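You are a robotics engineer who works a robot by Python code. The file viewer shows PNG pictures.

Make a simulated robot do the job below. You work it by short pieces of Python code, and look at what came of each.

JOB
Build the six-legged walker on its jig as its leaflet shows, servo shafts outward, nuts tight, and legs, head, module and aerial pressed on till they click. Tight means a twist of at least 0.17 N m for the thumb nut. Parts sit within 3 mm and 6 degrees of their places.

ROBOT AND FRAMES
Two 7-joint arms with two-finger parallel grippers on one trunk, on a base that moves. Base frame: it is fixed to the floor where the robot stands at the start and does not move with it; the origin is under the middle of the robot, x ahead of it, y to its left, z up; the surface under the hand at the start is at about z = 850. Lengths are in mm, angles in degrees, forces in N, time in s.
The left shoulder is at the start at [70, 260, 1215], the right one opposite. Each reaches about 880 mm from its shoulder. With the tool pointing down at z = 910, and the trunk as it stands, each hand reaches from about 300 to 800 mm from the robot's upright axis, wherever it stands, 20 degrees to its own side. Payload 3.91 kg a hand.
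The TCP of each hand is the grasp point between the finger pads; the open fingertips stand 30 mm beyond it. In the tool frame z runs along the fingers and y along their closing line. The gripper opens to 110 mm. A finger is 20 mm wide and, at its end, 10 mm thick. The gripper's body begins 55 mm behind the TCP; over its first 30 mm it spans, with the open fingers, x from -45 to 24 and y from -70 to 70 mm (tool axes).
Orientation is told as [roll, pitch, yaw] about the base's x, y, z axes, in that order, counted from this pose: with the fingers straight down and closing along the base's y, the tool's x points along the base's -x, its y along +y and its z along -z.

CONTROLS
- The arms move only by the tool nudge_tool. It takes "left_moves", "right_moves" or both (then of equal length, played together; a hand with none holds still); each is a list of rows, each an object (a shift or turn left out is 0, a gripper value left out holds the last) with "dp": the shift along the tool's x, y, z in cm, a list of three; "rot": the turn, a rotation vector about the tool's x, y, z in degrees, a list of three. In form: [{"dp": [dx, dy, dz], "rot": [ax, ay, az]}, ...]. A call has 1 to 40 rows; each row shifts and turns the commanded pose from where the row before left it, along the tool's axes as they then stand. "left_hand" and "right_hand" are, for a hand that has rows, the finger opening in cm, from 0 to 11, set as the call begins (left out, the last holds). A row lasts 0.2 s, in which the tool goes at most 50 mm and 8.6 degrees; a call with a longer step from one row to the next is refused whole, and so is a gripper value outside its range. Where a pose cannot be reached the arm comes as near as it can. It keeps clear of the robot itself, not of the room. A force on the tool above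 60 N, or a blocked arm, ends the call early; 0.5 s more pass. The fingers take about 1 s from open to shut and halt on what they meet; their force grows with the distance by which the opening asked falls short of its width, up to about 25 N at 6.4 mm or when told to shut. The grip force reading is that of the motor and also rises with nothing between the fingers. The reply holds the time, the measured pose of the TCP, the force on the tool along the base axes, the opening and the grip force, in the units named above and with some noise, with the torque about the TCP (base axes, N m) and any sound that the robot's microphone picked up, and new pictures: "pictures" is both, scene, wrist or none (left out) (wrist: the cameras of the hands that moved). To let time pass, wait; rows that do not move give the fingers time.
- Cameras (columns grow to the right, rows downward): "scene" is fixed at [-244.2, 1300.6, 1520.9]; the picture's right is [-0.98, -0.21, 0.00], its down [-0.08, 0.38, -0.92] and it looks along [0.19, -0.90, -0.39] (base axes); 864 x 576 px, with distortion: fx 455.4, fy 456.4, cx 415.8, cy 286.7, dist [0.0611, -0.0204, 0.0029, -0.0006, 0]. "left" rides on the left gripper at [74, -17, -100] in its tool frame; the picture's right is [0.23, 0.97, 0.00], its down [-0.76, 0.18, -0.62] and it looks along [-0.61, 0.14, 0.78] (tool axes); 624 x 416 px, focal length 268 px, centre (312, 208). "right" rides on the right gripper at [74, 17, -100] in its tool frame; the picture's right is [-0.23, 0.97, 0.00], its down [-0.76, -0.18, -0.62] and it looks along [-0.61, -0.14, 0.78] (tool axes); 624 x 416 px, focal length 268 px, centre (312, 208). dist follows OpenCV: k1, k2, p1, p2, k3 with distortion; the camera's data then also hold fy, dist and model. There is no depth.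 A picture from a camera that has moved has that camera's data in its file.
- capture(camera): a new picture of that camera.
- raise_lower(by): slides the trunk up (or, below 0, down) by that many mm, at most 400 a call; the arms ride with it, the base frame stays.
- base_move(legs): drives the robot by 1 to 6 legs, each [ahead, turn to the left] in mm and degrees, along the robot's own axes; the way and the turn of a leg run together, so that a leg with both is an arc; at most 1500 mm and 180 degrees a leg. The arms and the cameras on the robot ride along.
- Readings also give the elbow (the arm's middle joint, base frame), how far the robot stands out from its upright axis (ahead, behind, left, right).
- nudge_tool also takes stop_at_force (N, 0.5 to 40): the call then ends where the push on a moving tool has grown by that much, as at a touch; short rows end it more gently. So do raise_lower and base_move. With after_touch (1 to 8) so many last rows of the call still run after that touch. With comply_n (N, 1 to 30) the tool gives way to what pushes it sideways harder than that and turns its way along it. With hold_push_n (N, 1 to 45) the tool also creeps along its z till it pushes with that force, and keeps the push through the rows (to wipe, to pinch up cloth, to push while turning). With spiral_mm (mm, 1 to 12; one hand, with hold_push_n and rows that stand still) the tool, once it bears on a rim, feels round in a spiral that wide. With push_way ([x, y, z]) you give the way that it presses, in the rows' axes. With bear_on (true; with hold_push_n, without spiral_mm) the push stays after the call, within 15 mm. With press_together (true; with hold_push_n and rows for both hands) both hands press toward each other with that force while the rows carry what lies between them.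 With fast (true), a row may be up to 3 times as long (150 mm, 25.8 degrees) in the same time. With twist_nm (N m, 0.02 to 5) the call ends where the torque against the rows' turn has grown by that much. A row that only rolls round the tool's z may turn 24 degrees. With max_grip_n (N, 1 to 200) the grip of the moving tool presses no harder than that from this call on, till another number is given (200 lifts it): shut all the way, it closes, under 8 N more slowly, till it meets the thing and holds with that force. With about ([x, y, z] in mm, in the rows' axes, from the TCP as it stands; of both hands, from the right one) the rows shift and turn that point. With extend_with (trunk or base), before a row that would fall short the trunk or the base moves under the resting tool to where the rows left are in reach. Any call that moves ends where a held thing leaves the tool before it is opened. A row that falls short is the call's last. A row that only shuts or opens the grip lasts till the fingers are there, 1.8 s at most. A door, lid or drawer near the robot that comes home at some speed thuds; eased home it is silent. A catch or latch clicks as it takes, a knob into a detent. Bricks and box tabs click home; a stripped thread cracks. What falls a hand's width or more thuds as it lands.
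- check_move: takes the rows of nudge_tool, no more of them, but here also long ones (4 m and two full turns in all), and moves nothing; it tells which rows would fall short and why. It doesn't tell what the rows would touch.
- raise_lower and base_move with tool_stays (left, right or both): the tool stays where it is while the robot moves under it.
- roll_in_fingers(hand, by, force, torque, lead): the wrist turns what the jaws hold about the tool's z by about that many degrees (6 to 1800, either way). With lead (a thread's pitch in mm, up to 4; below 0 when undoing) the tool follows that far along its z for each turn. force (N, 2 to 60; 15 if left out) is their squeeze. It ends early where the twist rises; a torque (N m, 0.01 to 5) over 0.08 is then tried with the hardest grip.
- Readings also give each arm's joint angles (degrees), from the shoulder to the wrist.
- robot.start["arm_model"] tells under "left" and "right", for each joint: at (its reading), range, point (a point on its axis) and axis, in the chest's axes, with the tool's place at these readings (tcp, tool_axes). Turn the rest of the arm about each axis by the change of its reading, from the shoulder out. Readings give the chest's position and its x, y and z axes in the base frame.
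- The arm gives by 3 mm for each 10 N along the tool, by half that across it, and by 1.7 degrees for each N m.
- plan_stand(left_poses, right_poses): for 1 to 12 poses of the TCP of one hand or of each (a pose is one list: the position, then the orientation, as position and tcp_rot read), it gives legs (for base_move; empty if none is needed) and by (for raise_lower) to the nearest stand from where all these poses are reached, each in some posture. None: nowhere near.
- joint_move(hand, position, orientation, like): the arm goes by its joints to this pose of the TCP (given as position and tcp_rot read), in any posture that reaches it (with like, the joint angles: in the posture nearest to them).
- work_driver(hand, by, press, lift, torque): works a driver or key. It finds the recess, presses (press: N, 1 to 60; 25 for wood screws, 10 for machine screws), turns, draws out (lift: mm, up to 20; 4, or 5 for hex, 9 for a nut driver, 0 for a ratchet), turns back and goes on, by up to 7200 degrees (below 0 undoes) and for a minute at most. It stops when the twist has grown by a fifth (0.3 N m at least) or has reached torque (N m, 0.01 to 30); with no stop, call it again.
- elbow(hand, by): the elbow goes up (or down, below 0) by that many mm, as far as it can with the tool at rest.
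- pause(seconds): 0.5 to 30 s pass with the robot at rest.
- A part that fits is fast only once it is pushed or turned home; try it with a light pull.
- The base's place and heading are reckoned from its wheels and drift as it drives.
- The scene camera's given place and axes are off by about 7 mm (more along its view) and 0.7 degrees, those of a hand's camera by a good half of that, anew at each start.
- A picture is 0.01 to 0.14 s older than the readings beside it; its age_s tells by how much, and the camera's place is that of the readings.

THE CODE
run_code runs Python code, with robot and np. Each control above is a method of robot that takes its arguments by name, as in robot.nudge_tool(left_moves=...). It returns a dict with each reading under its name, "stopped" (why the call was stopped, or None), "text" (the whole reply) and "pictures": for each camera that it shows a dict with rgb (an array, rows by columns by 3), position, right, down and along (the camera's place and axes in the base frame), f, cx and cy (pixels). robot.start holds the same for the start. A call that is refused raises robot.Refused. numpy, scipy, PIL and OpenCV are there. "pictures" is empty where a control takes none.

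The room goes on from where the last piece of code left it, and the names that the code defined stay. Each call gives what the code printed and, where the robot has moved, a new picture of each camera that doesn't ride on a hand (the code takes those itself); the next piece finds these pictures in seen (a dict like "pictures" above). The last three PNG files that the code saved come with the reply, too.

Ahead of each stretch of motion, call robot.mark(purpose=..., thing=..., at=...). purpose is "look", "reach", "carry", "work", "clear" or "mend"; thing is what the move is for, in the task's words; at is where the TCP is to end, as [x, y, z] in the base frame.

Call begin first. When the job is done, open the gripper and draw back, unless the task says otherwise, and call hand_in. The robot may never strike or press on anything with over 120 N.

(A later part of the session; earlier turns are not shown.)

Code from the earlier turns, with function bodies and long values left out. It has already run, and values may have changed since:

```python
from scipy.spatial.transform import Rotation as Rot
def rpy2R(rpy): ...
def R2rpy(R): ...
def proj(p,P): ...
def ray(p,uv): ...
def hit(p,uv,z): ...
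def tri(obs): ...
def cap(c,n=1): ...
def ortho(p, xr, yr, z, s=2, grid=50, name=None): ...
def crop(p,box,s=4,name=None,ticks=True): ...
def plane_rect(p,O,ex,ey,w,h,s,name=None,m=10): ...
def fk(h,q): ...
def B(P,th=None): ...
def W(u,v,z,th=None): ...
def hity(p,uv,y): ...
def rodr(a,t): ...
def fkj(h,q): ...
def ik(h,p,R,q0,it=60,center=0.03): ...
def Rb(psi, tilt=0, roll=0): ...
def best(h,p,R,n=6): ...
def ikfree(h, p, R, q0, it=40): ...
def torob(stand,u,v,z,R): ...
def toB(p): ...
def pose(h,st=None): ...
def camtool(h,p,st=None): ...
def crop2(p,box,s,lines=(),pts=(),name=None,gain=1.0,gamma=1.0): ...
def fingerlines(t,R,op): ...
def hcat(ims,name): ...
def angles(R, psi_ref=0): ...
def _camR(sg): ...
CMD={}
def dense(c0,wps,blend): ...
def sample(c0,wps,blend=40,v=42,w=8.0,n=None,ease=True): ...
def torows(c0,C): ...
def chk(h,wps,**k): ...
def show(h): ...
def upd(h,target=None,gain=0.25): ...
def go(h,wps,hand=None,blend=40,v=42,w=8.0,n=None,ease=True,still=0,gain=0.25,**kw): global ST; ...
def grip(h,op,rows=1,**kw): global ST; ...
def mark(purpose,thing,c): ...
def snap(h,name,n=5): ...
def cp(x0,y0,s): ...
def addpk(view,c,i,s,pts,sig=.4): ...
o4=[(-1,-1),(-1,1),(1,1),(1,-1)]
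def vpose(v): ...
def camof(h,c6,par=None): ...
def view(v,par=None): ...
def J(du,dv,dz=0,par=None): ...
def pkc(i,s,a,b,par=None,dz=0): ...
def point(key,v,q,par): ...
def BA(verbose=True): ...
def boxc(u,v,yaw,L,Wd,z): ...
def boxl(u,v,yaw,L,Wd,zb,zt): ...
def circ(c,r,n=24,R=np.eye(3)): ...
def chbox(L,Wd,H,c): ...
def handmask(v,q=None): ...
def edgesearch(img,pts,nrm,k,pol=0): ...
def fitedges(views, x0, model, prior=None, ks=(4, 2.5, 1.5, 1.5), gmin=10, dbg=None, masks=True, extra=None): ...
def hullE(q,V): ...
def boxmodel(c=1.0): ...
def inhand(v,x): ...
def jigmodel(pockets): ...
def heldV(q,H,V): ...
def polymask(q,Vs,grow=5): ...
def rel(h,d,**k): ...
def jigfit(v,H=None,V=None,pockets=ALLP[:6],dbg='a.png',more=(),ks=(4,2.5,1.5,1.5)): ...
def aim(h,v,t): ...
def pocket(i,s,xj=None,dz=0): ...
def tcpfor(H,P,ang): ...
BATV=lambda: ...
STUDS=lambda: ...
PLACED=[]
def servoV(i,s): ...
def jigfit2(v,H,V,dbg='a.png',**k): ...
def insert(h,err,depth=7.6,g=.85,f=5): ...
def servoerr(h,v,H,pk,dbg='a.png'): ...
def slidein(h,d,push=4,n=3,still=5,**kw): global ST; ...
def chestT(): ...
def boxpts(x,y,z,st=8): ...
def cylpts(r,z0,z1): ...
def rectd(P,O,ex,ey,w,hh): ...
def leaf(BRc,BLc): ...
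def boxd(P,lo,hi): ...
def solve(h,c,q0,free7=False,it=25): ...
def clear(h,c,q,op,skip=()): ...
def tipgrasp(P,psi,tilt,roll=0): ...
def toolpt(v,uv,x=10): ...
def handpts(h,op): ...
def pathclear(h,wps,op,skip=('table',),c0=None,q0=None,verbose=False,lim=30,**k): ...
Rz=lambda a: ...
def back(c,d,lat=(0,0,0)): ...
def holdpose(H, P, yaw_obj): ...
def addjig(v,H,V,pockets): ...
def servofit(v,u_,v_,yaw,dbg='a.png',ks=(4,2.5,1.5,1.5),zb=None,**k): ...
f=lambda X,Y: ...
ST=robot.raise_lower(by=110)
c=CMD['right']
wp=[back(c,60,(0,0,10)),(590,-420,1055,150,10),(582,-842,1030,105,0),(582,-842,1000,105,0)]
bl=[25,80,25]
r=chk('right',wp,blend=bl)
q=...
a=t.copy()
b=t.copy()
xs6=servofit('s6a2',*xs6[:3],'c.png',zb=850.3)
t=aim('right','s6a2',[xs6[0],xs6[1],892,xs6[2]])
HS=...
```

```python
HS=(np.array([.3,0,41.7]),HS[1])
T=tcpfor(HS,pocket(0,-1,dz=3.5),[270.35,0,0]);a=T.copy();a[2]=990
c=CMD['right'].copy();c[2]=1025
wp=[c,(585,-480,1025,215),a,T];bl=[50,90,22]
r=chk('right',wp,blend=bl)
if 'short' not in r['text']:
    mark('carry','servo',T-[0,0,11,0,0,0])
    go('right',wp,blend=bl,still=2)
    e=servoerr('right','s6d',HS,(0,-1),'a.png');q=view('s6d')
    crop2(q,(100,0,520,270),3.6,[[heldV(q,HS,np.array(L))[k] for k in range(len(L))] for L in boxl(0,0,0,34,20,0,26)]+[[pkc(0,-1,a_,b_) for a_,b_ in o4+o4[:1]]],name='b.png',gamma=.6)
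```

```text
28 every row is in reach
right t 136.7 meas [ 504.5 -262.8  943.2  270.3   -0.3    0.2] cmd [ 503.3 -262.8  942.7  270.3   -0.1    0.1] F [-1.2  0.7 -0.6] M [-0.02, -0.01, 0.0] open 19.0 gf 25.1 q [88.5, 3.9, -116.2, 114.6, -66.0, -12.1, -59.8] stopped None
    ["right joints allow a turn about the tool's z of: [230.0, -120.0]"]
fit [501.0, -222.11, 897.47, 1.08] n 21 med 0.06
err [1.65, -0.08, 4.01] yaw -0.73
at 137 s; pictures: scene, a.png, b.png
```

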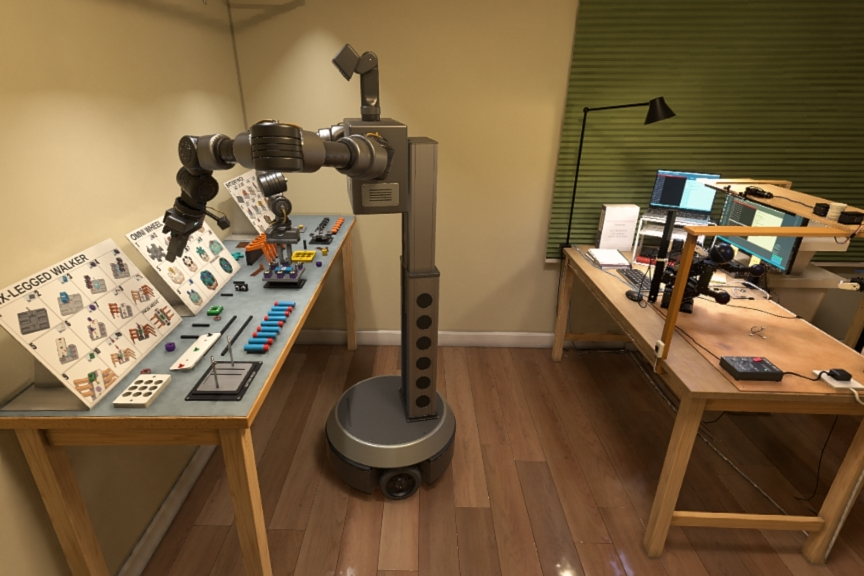

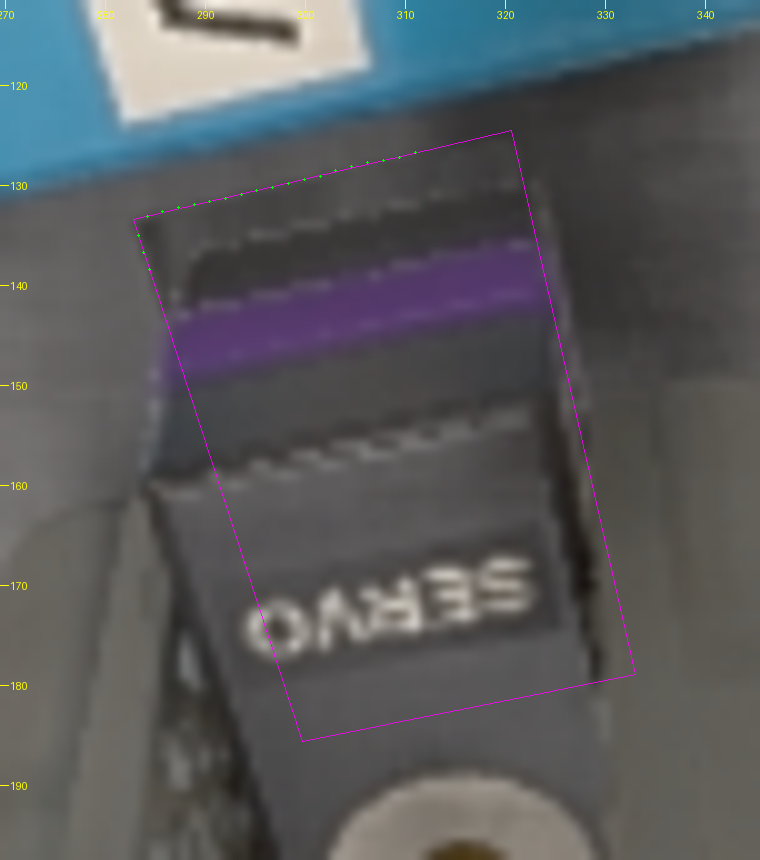

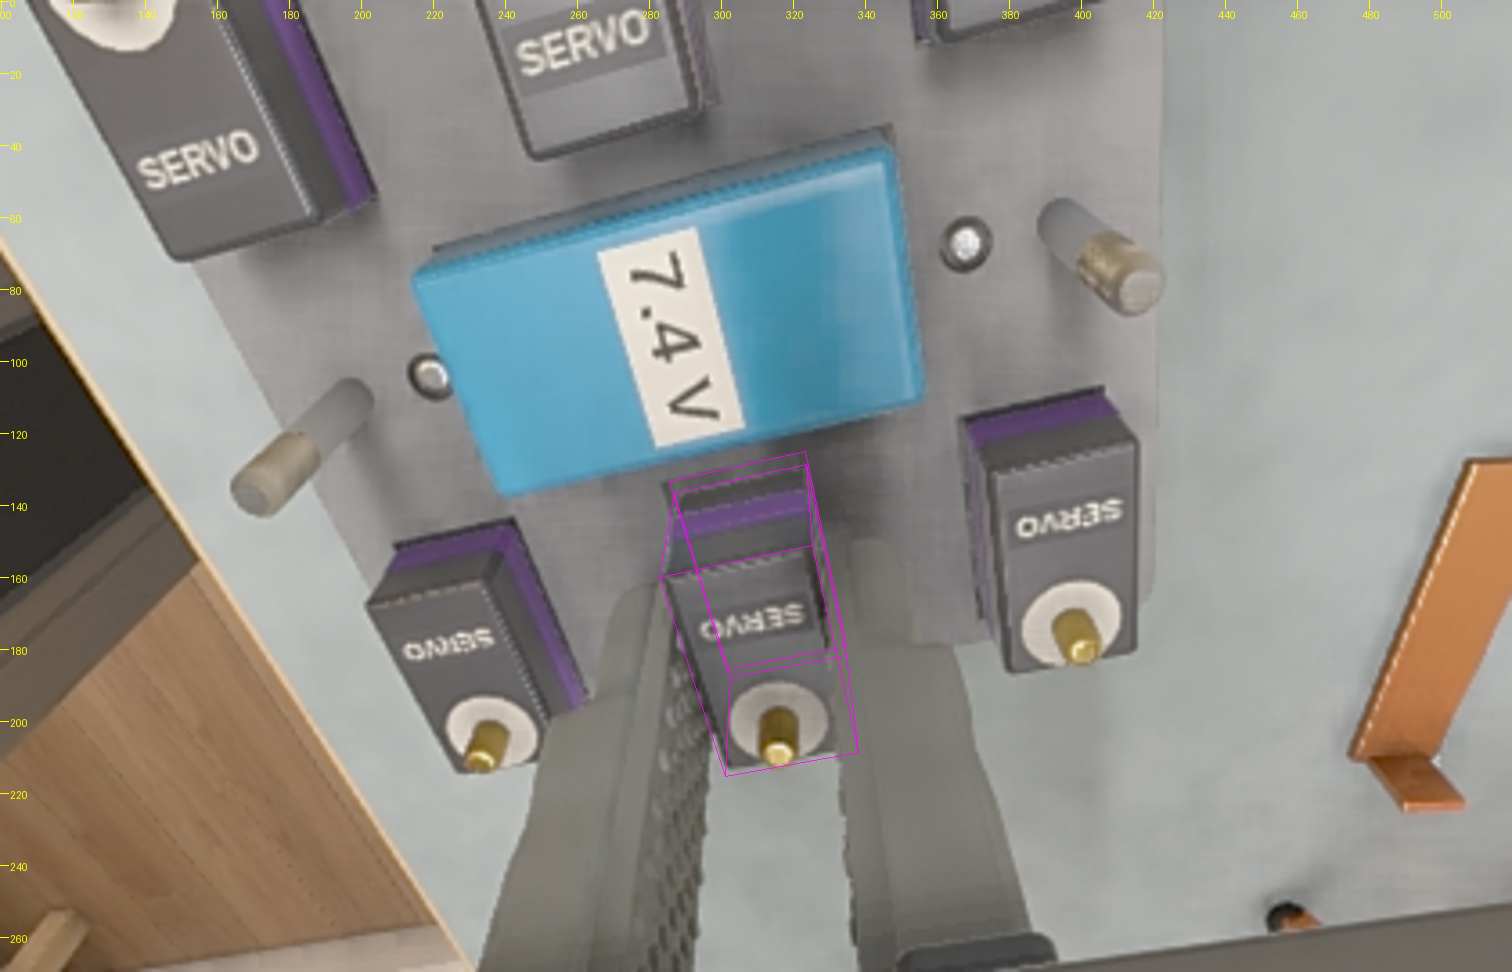

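```python
c_=cp(100,0,3.6)
sN,sF=hit(q,c_(430,377),897.4),hit(q,c_(966,243),897.4);tN,tF=hit(q,c_(253,494),931.6),hit(q,c_(1139,291),931.6)
np.set_printoptions(precision=2)
print(sN,sF,(sN+sF)/2,np.linalg.norm(sF-sN),tN,tF,(tN+tF)/2,np.linalg.norm(tF-tN))
print(heldV(q,HS,np.zeros((1,3))))
np.set_printoptions(precision=1)
```

```text
[ 463.28 -222.57  897.4 ] [ 539.25 -221.89  897.4 ] [ 501.27 -222.23  897.4 ] 75.9773287242075 [ 451.22 -222.62  931.6 ] [ 551.3  -222.46  931.6 ] [ 501.26 -222.54  931.6 ] 100.08566838086975
[[ 503.4  -262.18  901.48]]
at 137 s; pictures: none, as the robot has not moved
```

```python
insert('right',[1.9,.17,4.1],g=.65)
snap('right','s6e');q=view('s6e');print(heldV(q,HS,np.zeros((1,3))))
crop2(q,(150,30,450,230),5,name='b.png',gamma=.6)
```

```text
right t 138.3 meas [ 503.9 -262.2  939.1  270.3   -0.3    0.2] cmd [ 503.9 -262.2  939.1  270.3   -0.3    0.2] F [-0.1 -0.1  0.8] M [-0.03, 0.03, 0.01] open 19.0 gf 25.0 q [87.9, 3.8, -116.5, 114.3, -65.9, -12.6, -59.9] stopped stopped in row 5 (right hand): the force on the tool changed by as much as was asked; the commanded pose now lies on the row's line, as far along as the tool got
    ["right joints allow a turn about the tool's z of: [230.0, -110.0]", "stopped in row 5 (right hand): the force on the tool changed by as much as was asked; the commanded pose now lies on the row's line, as far along as the tool got"]
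[[ 503.  -262.1  897.9]]
at 138 s; pictures: scene, b.png
```

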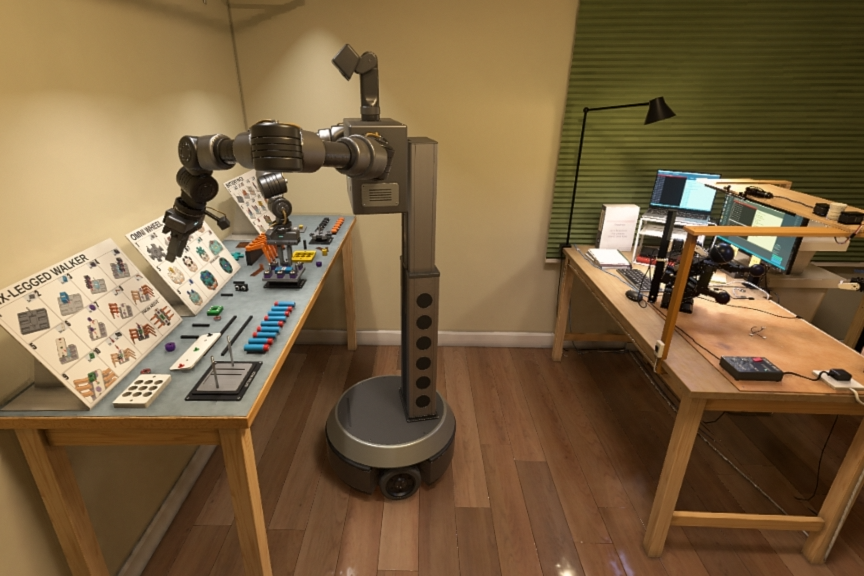

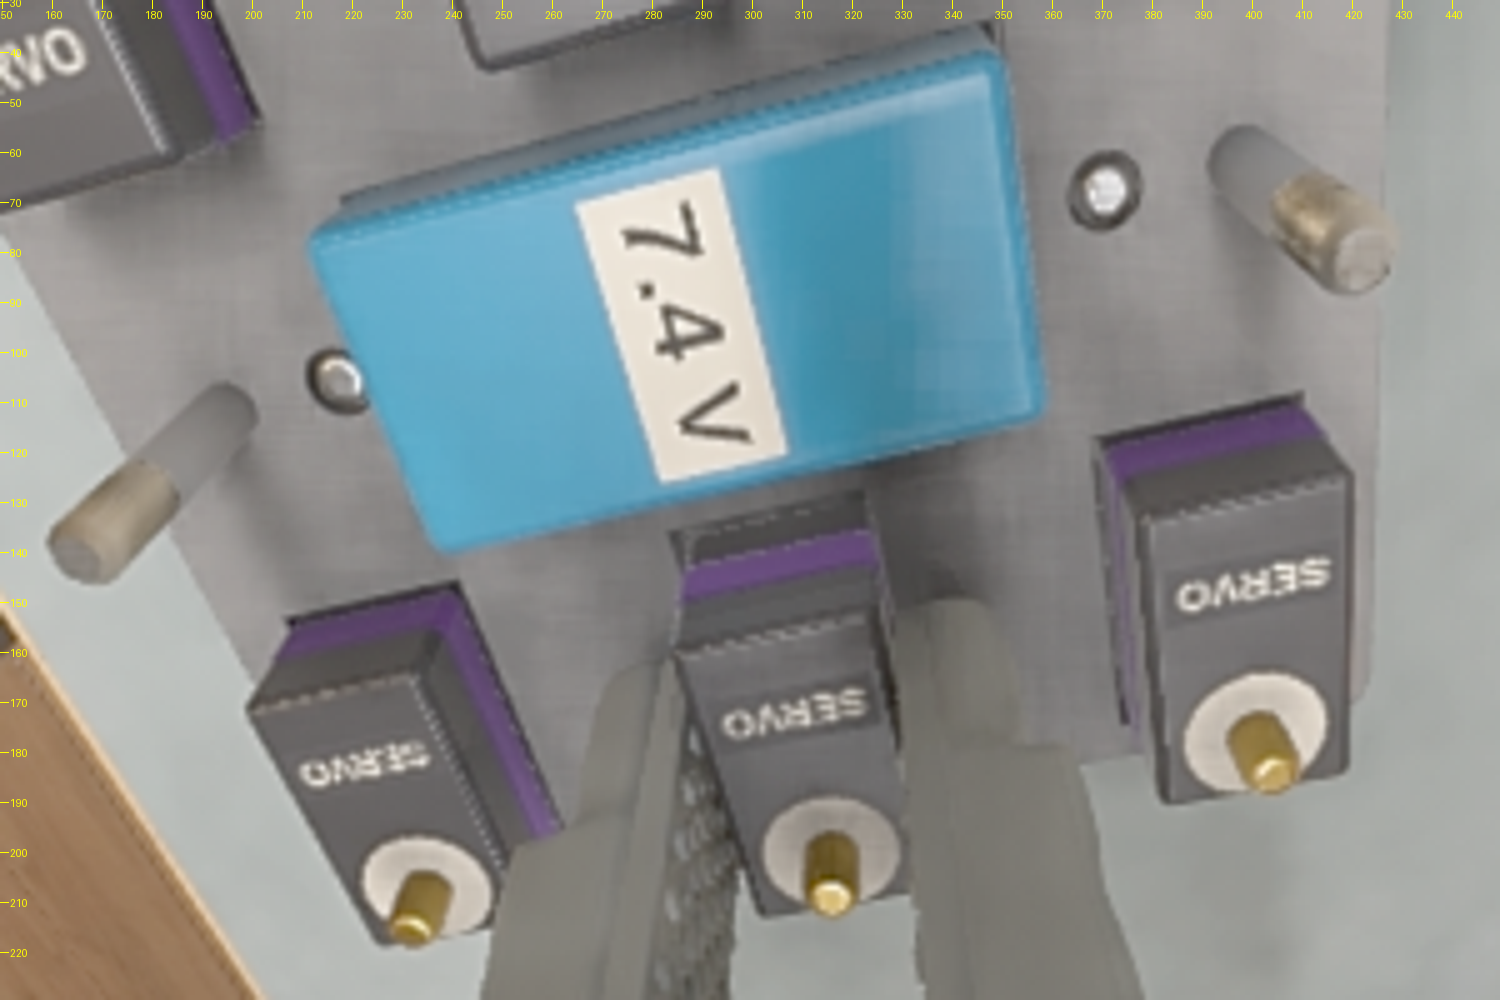

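```python
c_=cp(150,30,5)
sN,sF=hit(q,c_(336,381),897.9),hit(q,c_(1104,190),897.9);m=(sN+sF)/2
e=heldV(q,HS,np.zeros((1,3)))[0]-(m+[.25,-40,0]);print(np.round(e,2).tolist(),np.linalg.norm(sF-sN))
d=-e[:2]/np.linalg.norm(e[:2])*(np.linalg.norm(e[:2])+.4)
slidein('right',d,push=4,n=3,still=6)
snap('right','s6f');q=view('s6f');print(heldV(q,HS,np.zeros((1,3))))
crop2(q,(150,30,450,230),5,name='b.png',gamma=.6)
```

```text
[1.5, -0.43, -0.01] 76.28972923609813
right t 140.4 meas [ 502.5 -261.2  932.6  270.3   -0.3    0.1] cmd [ 502.5 -261.2  932.6  270.3   -0.3    0.1] F [ 1.9 -0.6  0.5] M [-0.03, -0.05, 0.02] open 19.0 gf 24.8 q [87.1, 3.5, -116.9, 113.7, -65.7, -13.4, -60.2] stopped None
    ["right joints allow a turn about the tool's z of: [230.0, -110.0]"]
[[ 501.4 -261.4  890.9]]
at 140 s; pictures: scene, b.png
```

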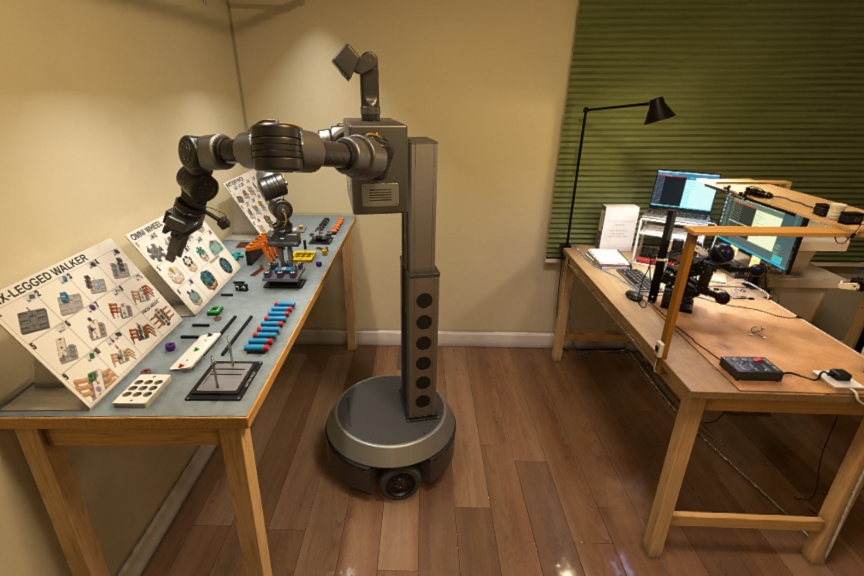

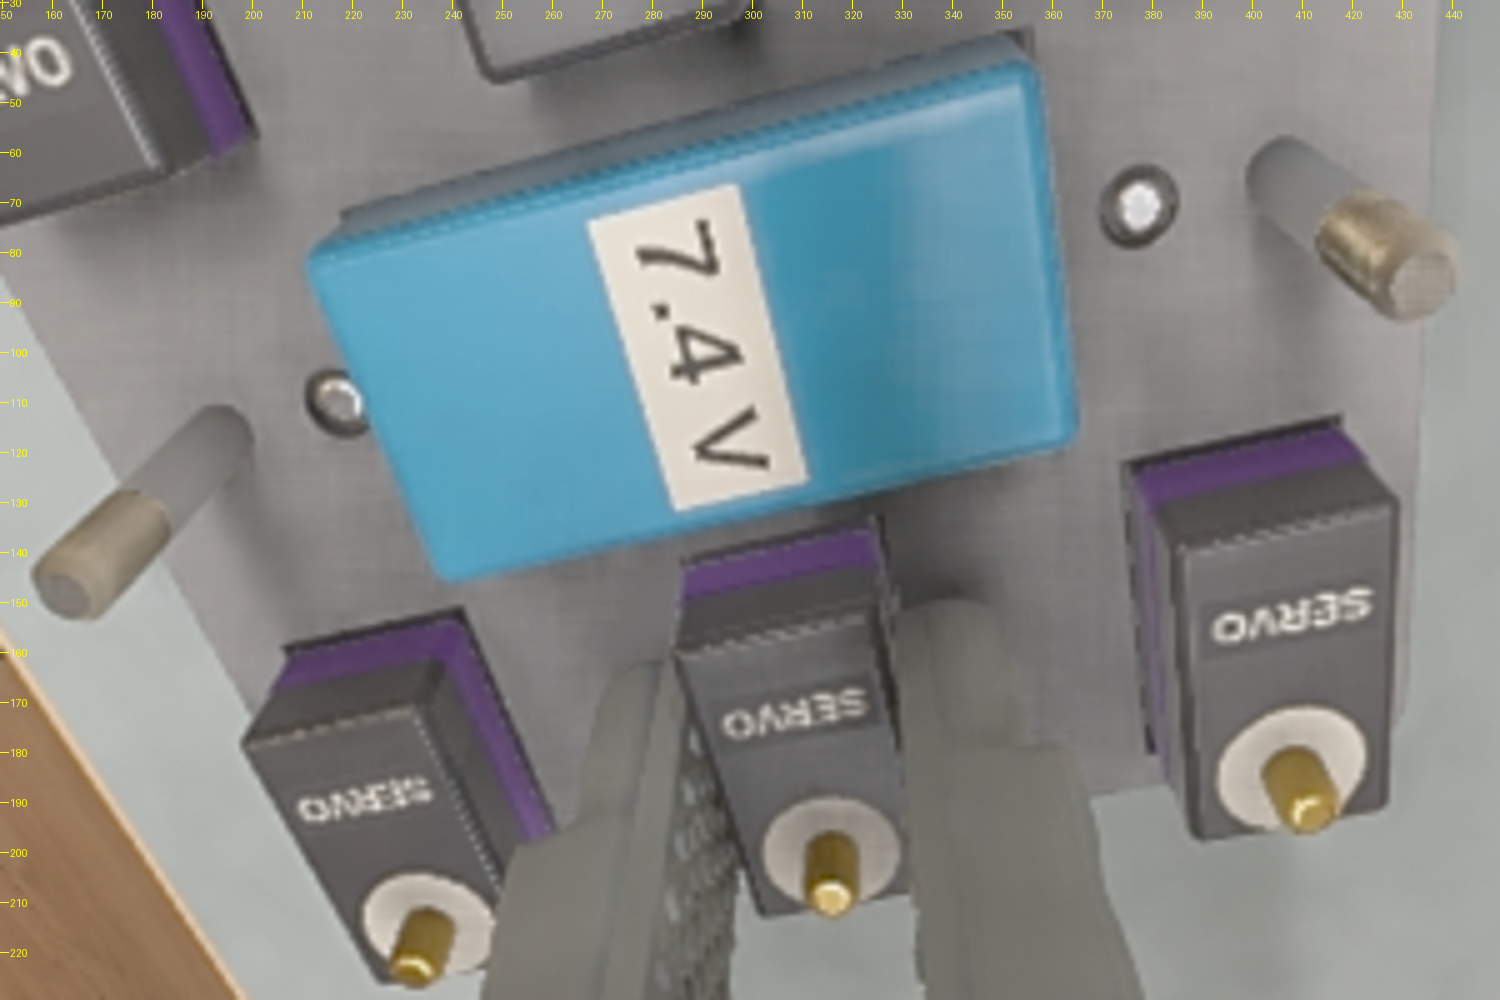

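```python
PLACED.append((0,-1))
c=CMD['right'].copy();c[2]=1000
wp=[c,(470,-380,985,150),(436,-420,955,95)]
r=chk('right',wp,blend=[30,30])
r2=chk('left',[(595,285,1000,270)])
if 'short' not in r['text'] and 'short' not in r2['text']:
    mark('clear','servo',wp[-1])
    grip('right',28)
    go('right',wp,blend=[30,30])
    snap('right','nb0');crop2(view('nb0'),(0,0,624,290),2.5,name='c.png',gamma=.8)
    mark('reach','top plate',(590,262,890))
    go('left',[(595,285,1000,270)],hand=84,still=1)
    snap('left','p0');q=view('p0');crop2(q,(0,0,624,290),2.5,name='a.png',gamma=.9)
    ortho(q,(480,720),(120,400),862,5,grid=20,name='b.png')
```

```text
26 every row is in reach
15 every row is in reach
right t 140.9 meas [ 502.3 -260.7  932.4  270.4   -0.2   -0. ] cmd [ 502.5 -261.2  932.6  270.3   -0.3    0.1] F [-0.4 -0.1  0.4] M [0.0, 0.01, 0.03] open 27.8 gf 0.0 q [87.0, 3.5, -117.0, 113.6, -65.7, -13.4, -60.3] stopped None
    ["right joints allow a turn about the tool's z of: [230.0, -110.0]"]
right t 146.7 meas [ 434.3 -421.   955.3   95.    -0.2    0.4] cmd [ 435.6 -420.3  955.1   95.    -0.1    0.1] F [-0.6 -0.6 -0.5] M [0.02, 0.02, 0.0] open 27.8 gf 0.0 q [99.3, 6.0, -146.5, 143.7, -42.8, -34.3, 124.7] stopped None
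    ["right joints allow a turn about the tool's z of: [40.0, -290.0]"]
left t 150.1 meas [596.9 284.  999.8 270.    0.1   0.2] cmd [ 595.5  284.7 1000.   270.     0.     0. ] F [ 0.1 -0.1  0.5] M [-0.01, 0.01, 0.02] open 84.3 gf 0.0 q [98.3, 43.1, -124.4, 71.9, -64.3, 14.5, 18.1] stopped None
    ["left joints allow a turn about the tool's z of: [200.0, -160.0]"]
at 150 s; pictures: scene, c.png, a.png, b.png
```

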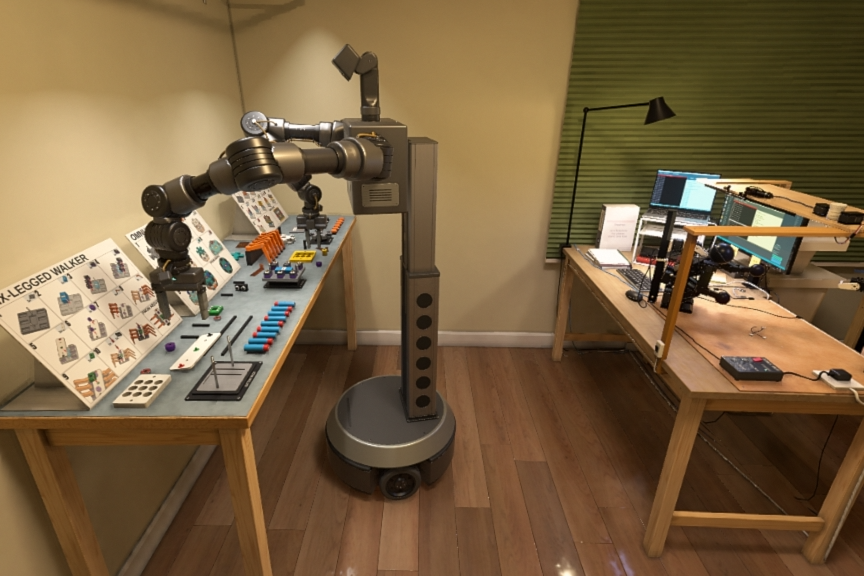

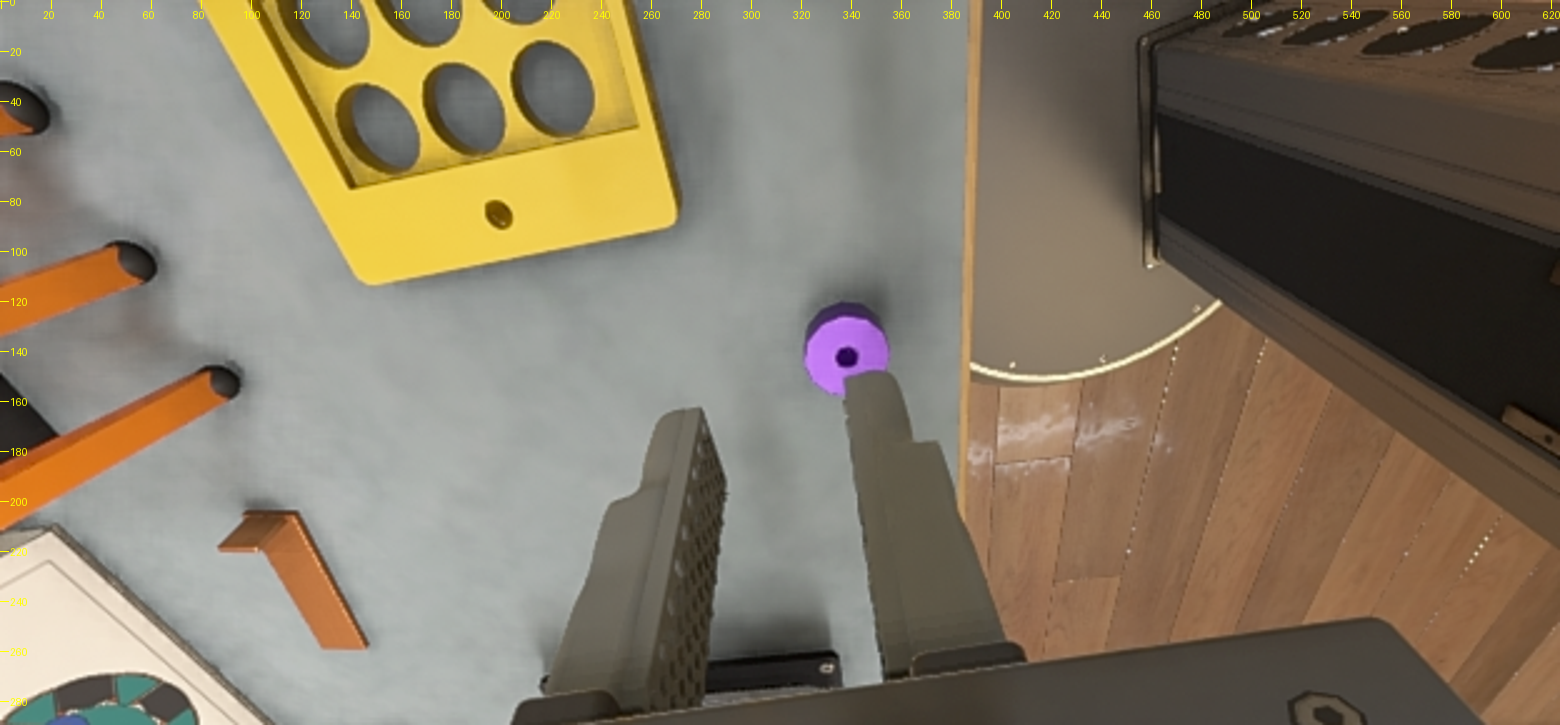

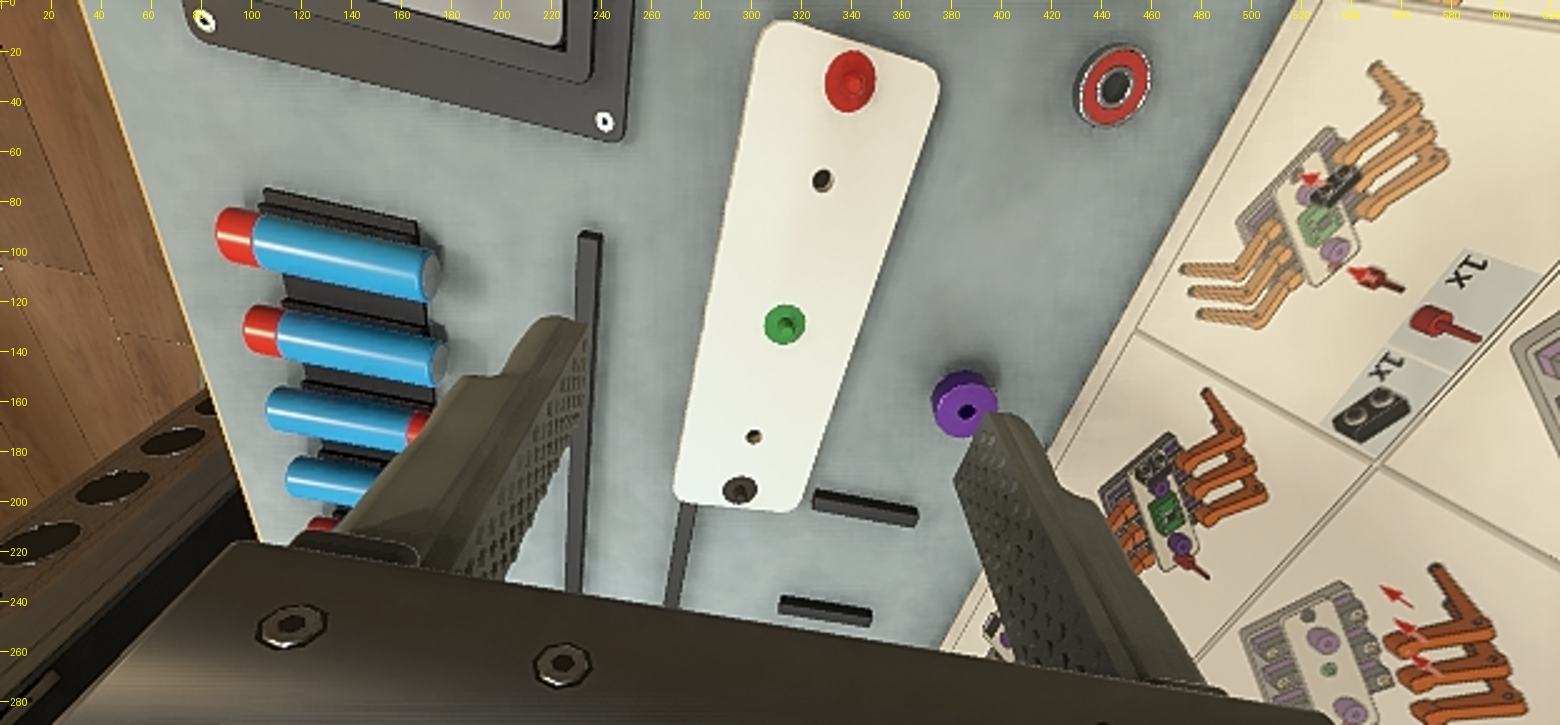

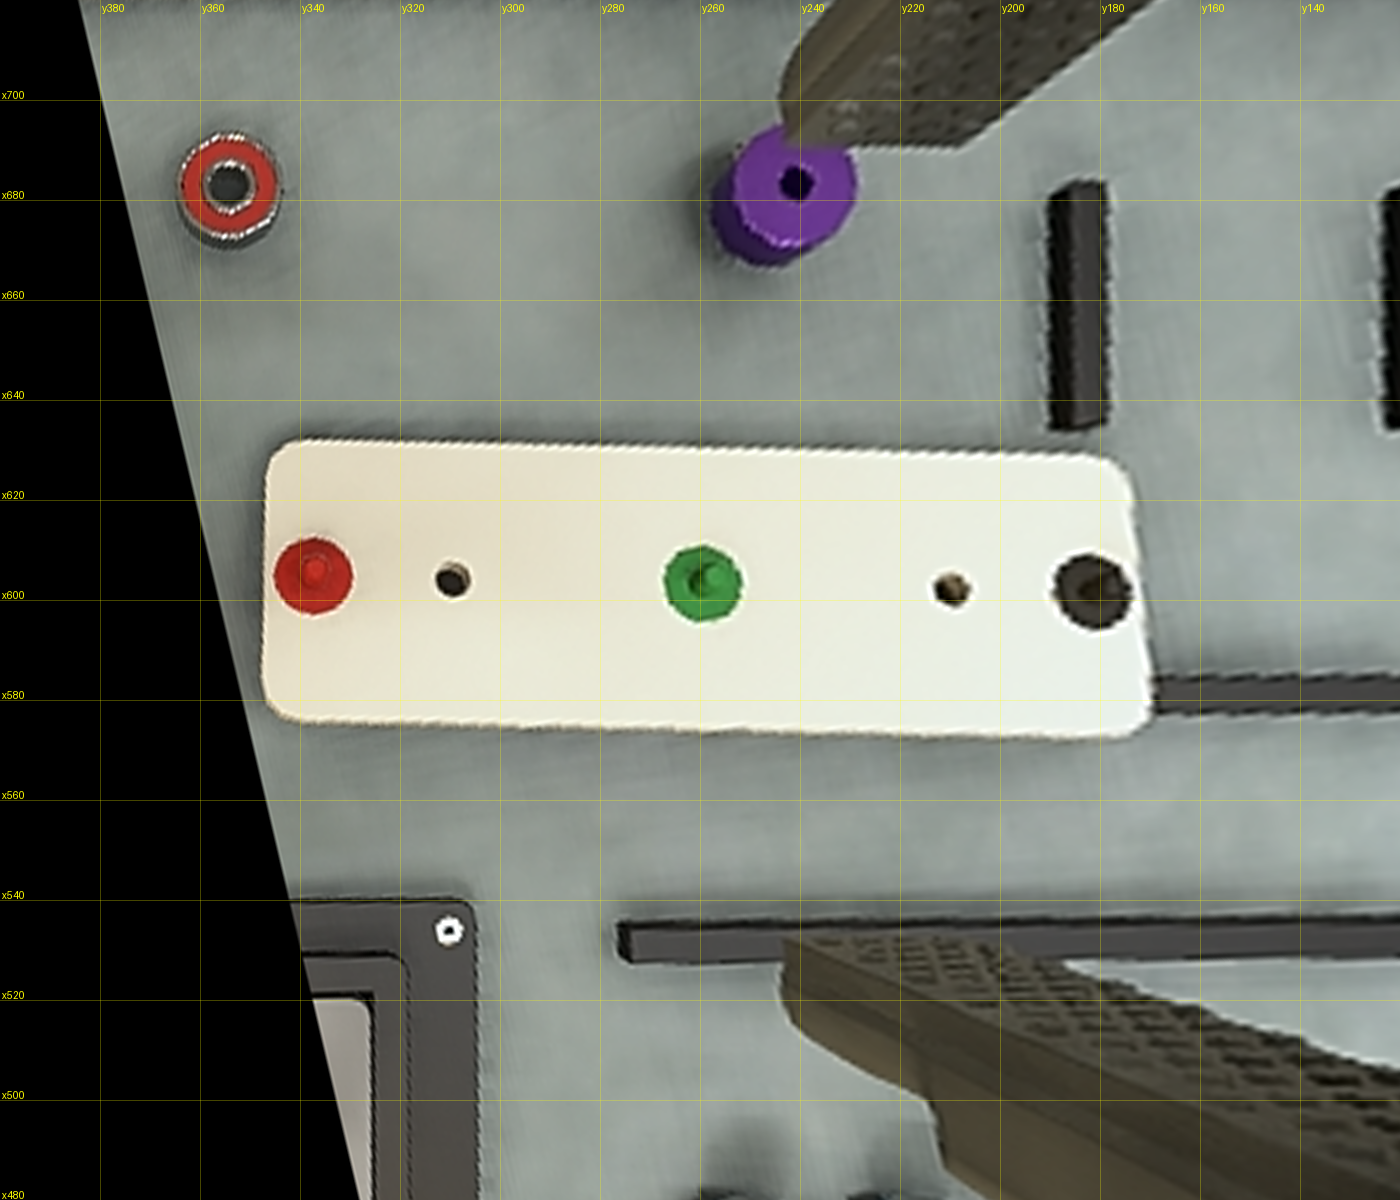

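```python
def rrect(L,Wd,r,n=4):
    P=[]
    for k,(sx,sy) in enumerate([(1,1),(-1,1),(-1,-1),(1,-1)]):
        for t in np.radians(90*k+np.linspace(0,90,n+1)):P.append([sx*(L/2-r)+r*np.cos(t),sy*(Wd/2-r)+r*np.sin(t),0])
    return np.array(P)
def loopE(i0,n): return [(i0+i,i0+(i+1)%n) for i in range(n)]
def plateR(x): return Rot.from_euler('ZYX',[x[3],x[4],x[5]],degrees=True).as_matrix()
def platemodel(x,q):
    L,Wd,r,hr,dr,dp=x[6:12];O=rrect(L,Wd,r);parts=[O]
    for cx,rr in[(50,hr),(-50,hr),(dp,dr),(0,dr),(-dp,dr)]:parts.append(np.array(circ((cx,0,0),rr,12))[:-1])
    V=np.vstack(parts)@plateR(x).T+x[:3]
    if q is None:return V,None
    uv=proj(q,V);E=[];i0=0
    for k,P in enumerate(parts):
        c=uv[i0:i0+len(P)].mean(0)
        for a,b in loopE(i0,len(P)):
            d=uv[b]-uv[a];n=np.array([d[1],-d[0]]);s=1 if n@((uv[a]+uv[b])/2-c)>0 else -1
            E.append((a,b,-s if k==0 else s))
        i0+=len(P)
    return V,E
x0=[603,259.5,860,89,0,-10,176,56,8,3.5,8,78]
xp=fitedges(['p0'],x0,platemodel,[10,10,10,5,5,10,3,2,2,.5,.5,2],ks=(5,3,2,1.5),dbg='a.png')
xp=fitedges(['p0','leaf'],xp,platemodel,[10,10,10,5,5,10,3,2,2,.5,.5,2],ks=(4,3,2,1.5),dbg='b.png')
S4=cap('scene',8);crop(S4,(155,320,240,385),14,'c.png')
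```

```text
fit [603.17, 259.2, 861.04, 88.81, 0.16, 10.51, 176.17, 58.73, 8.31, 3.42, 8.03, 78.16] n 427 med 0.08
fit [603.34, 258.48, 859.4, 88.94, -0.22, 12.73, 177.64, 59.58, 8.17, 3.35, 8.14, 78.95] n 630 med 0.2
at 150 s; pictures: a.png, b.png, c.png
```

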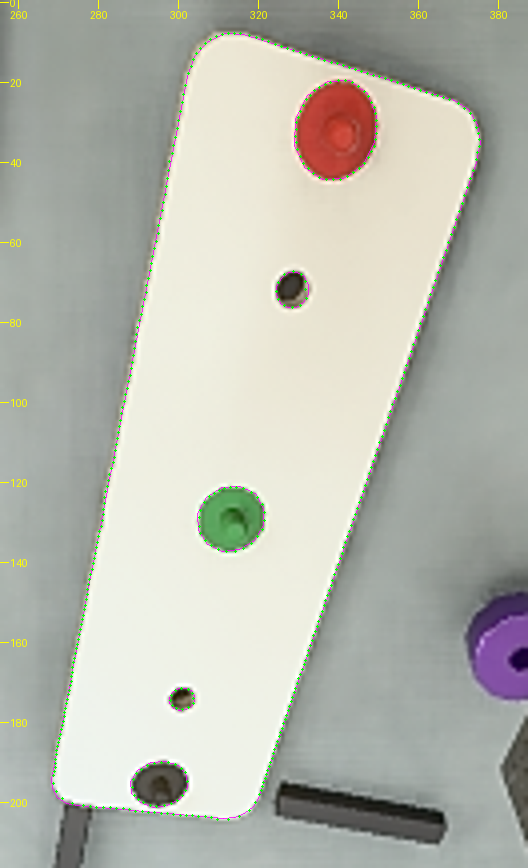

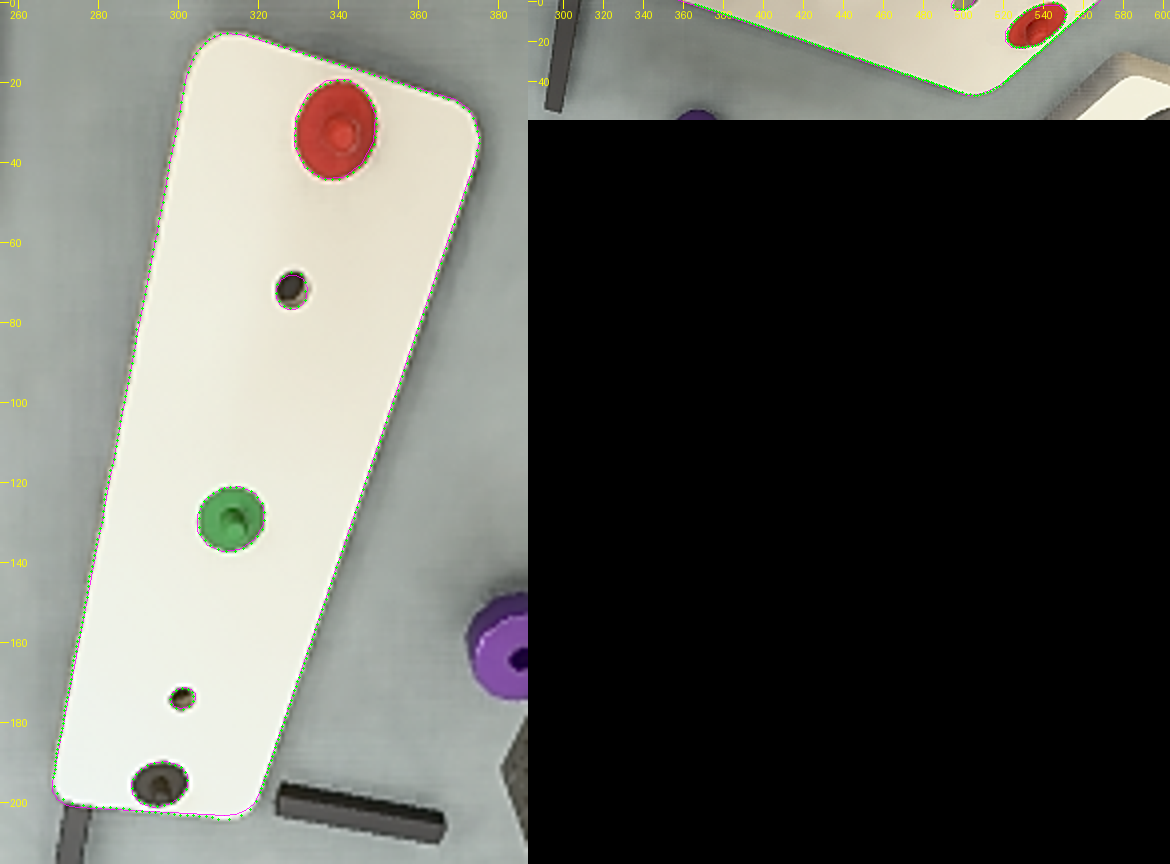

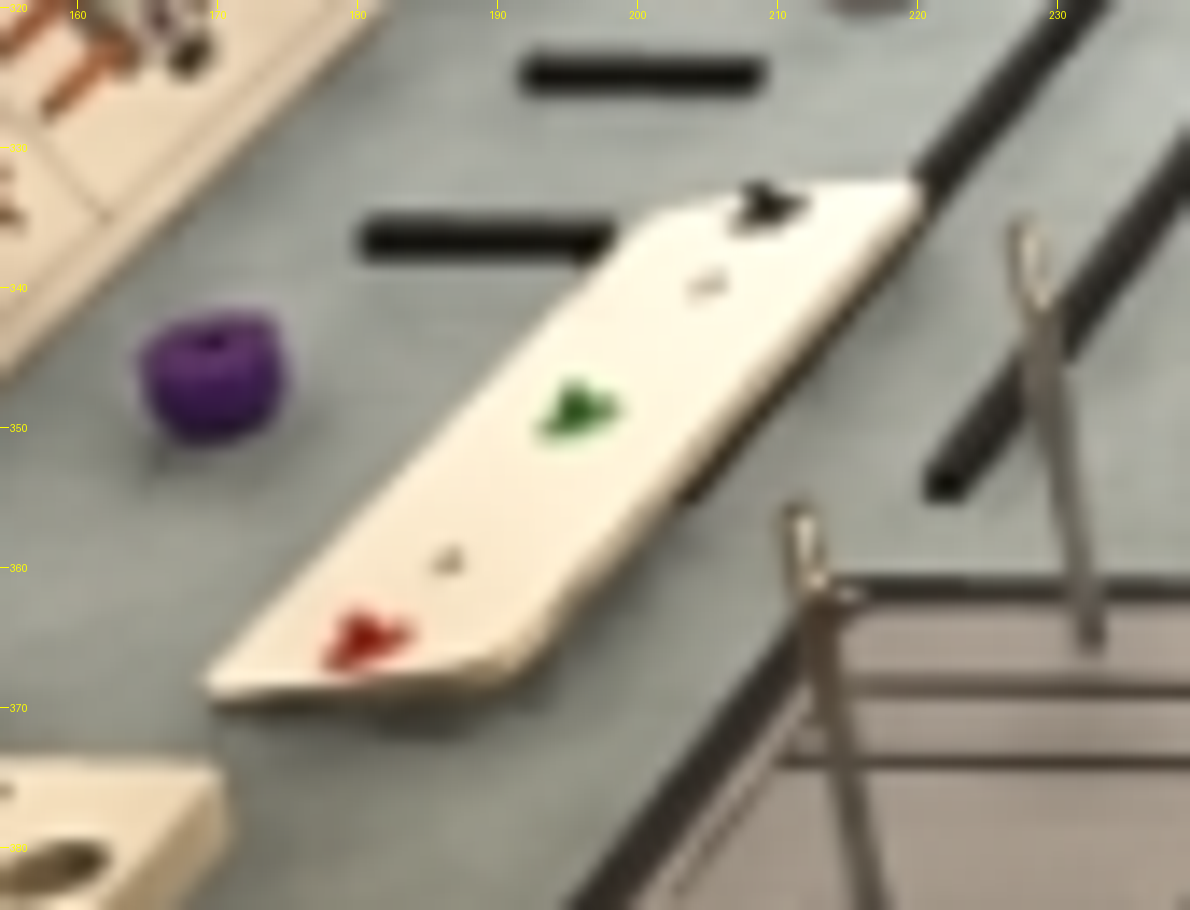

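```python
xp=fitedges(['p0'],[603.17,259.2,861.04,88.81,0.16,10.5,176,58.5,8.3,3.42,8.03,78],platemodel,[10,10,10,5,5,10,.05,2,2,.5,.5,.05],ks=(2,1.5))
def plategrasp(xp,zc=853.0,roll=4):
    P=xp[:3]+plateR(xp)@[-22.5,0,-2];P[0]-=(P[2]-zc)*np.tan(np.radians(roll));P[2]=zc
    return tipgrasp(P,xp[3]+180,0,roll)
GP=plategrasp(xp);print(GP)
t=aim('left','p0',GP)
mark('reach','top plate',GP)
go('left',[back(t,65),back(t,32)],blend=25,v=35,hand=66,still=1)
snap('left','p1')
xp=fitedges(['p1'],xp,platemodel,[10,10,10,5,5,10,.05,2,2,.5,.5,.05],ks=(4,3,2,1.5),dbg='a.png')
crop2(view('p1'),(200,0,440,260),5.5,name='b.png',gamma=1)
```

```text
fit [603.15, 259.31, 861.29, 88.81, 0.17, 10.58, 175.99, 58.69, 8.33, 3.42, 8.02, 78.02] n 427 med 0.08
[604.  236.8 882.9 268.8   0.    4. ]
left t 151.5 meas [604.3 237.4 914.1 268.9   0.3   3.9] cmd [604.6 237.4 914.6 268.8   0.1   4. ] F [0.1 0.6 0. ] M [0.0, 0.01, 0.0] open 66.1 gf 0.1 q [87.3, 34.9, -123.4, 65.0, -60.3, 13.6, 20.3] stopped None
    ["left joints allow a turn about the tool's z of: [200.0, -170.0]"]
fit [602.69, 259.53, 861.49, 88.74, 0.21, 10.79, 176.0, 58.21, 8.1, 3.61, 8.08, 78.02] n 452 med 0.05
at 152 s; pictures: scene, a.png, b.png
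```

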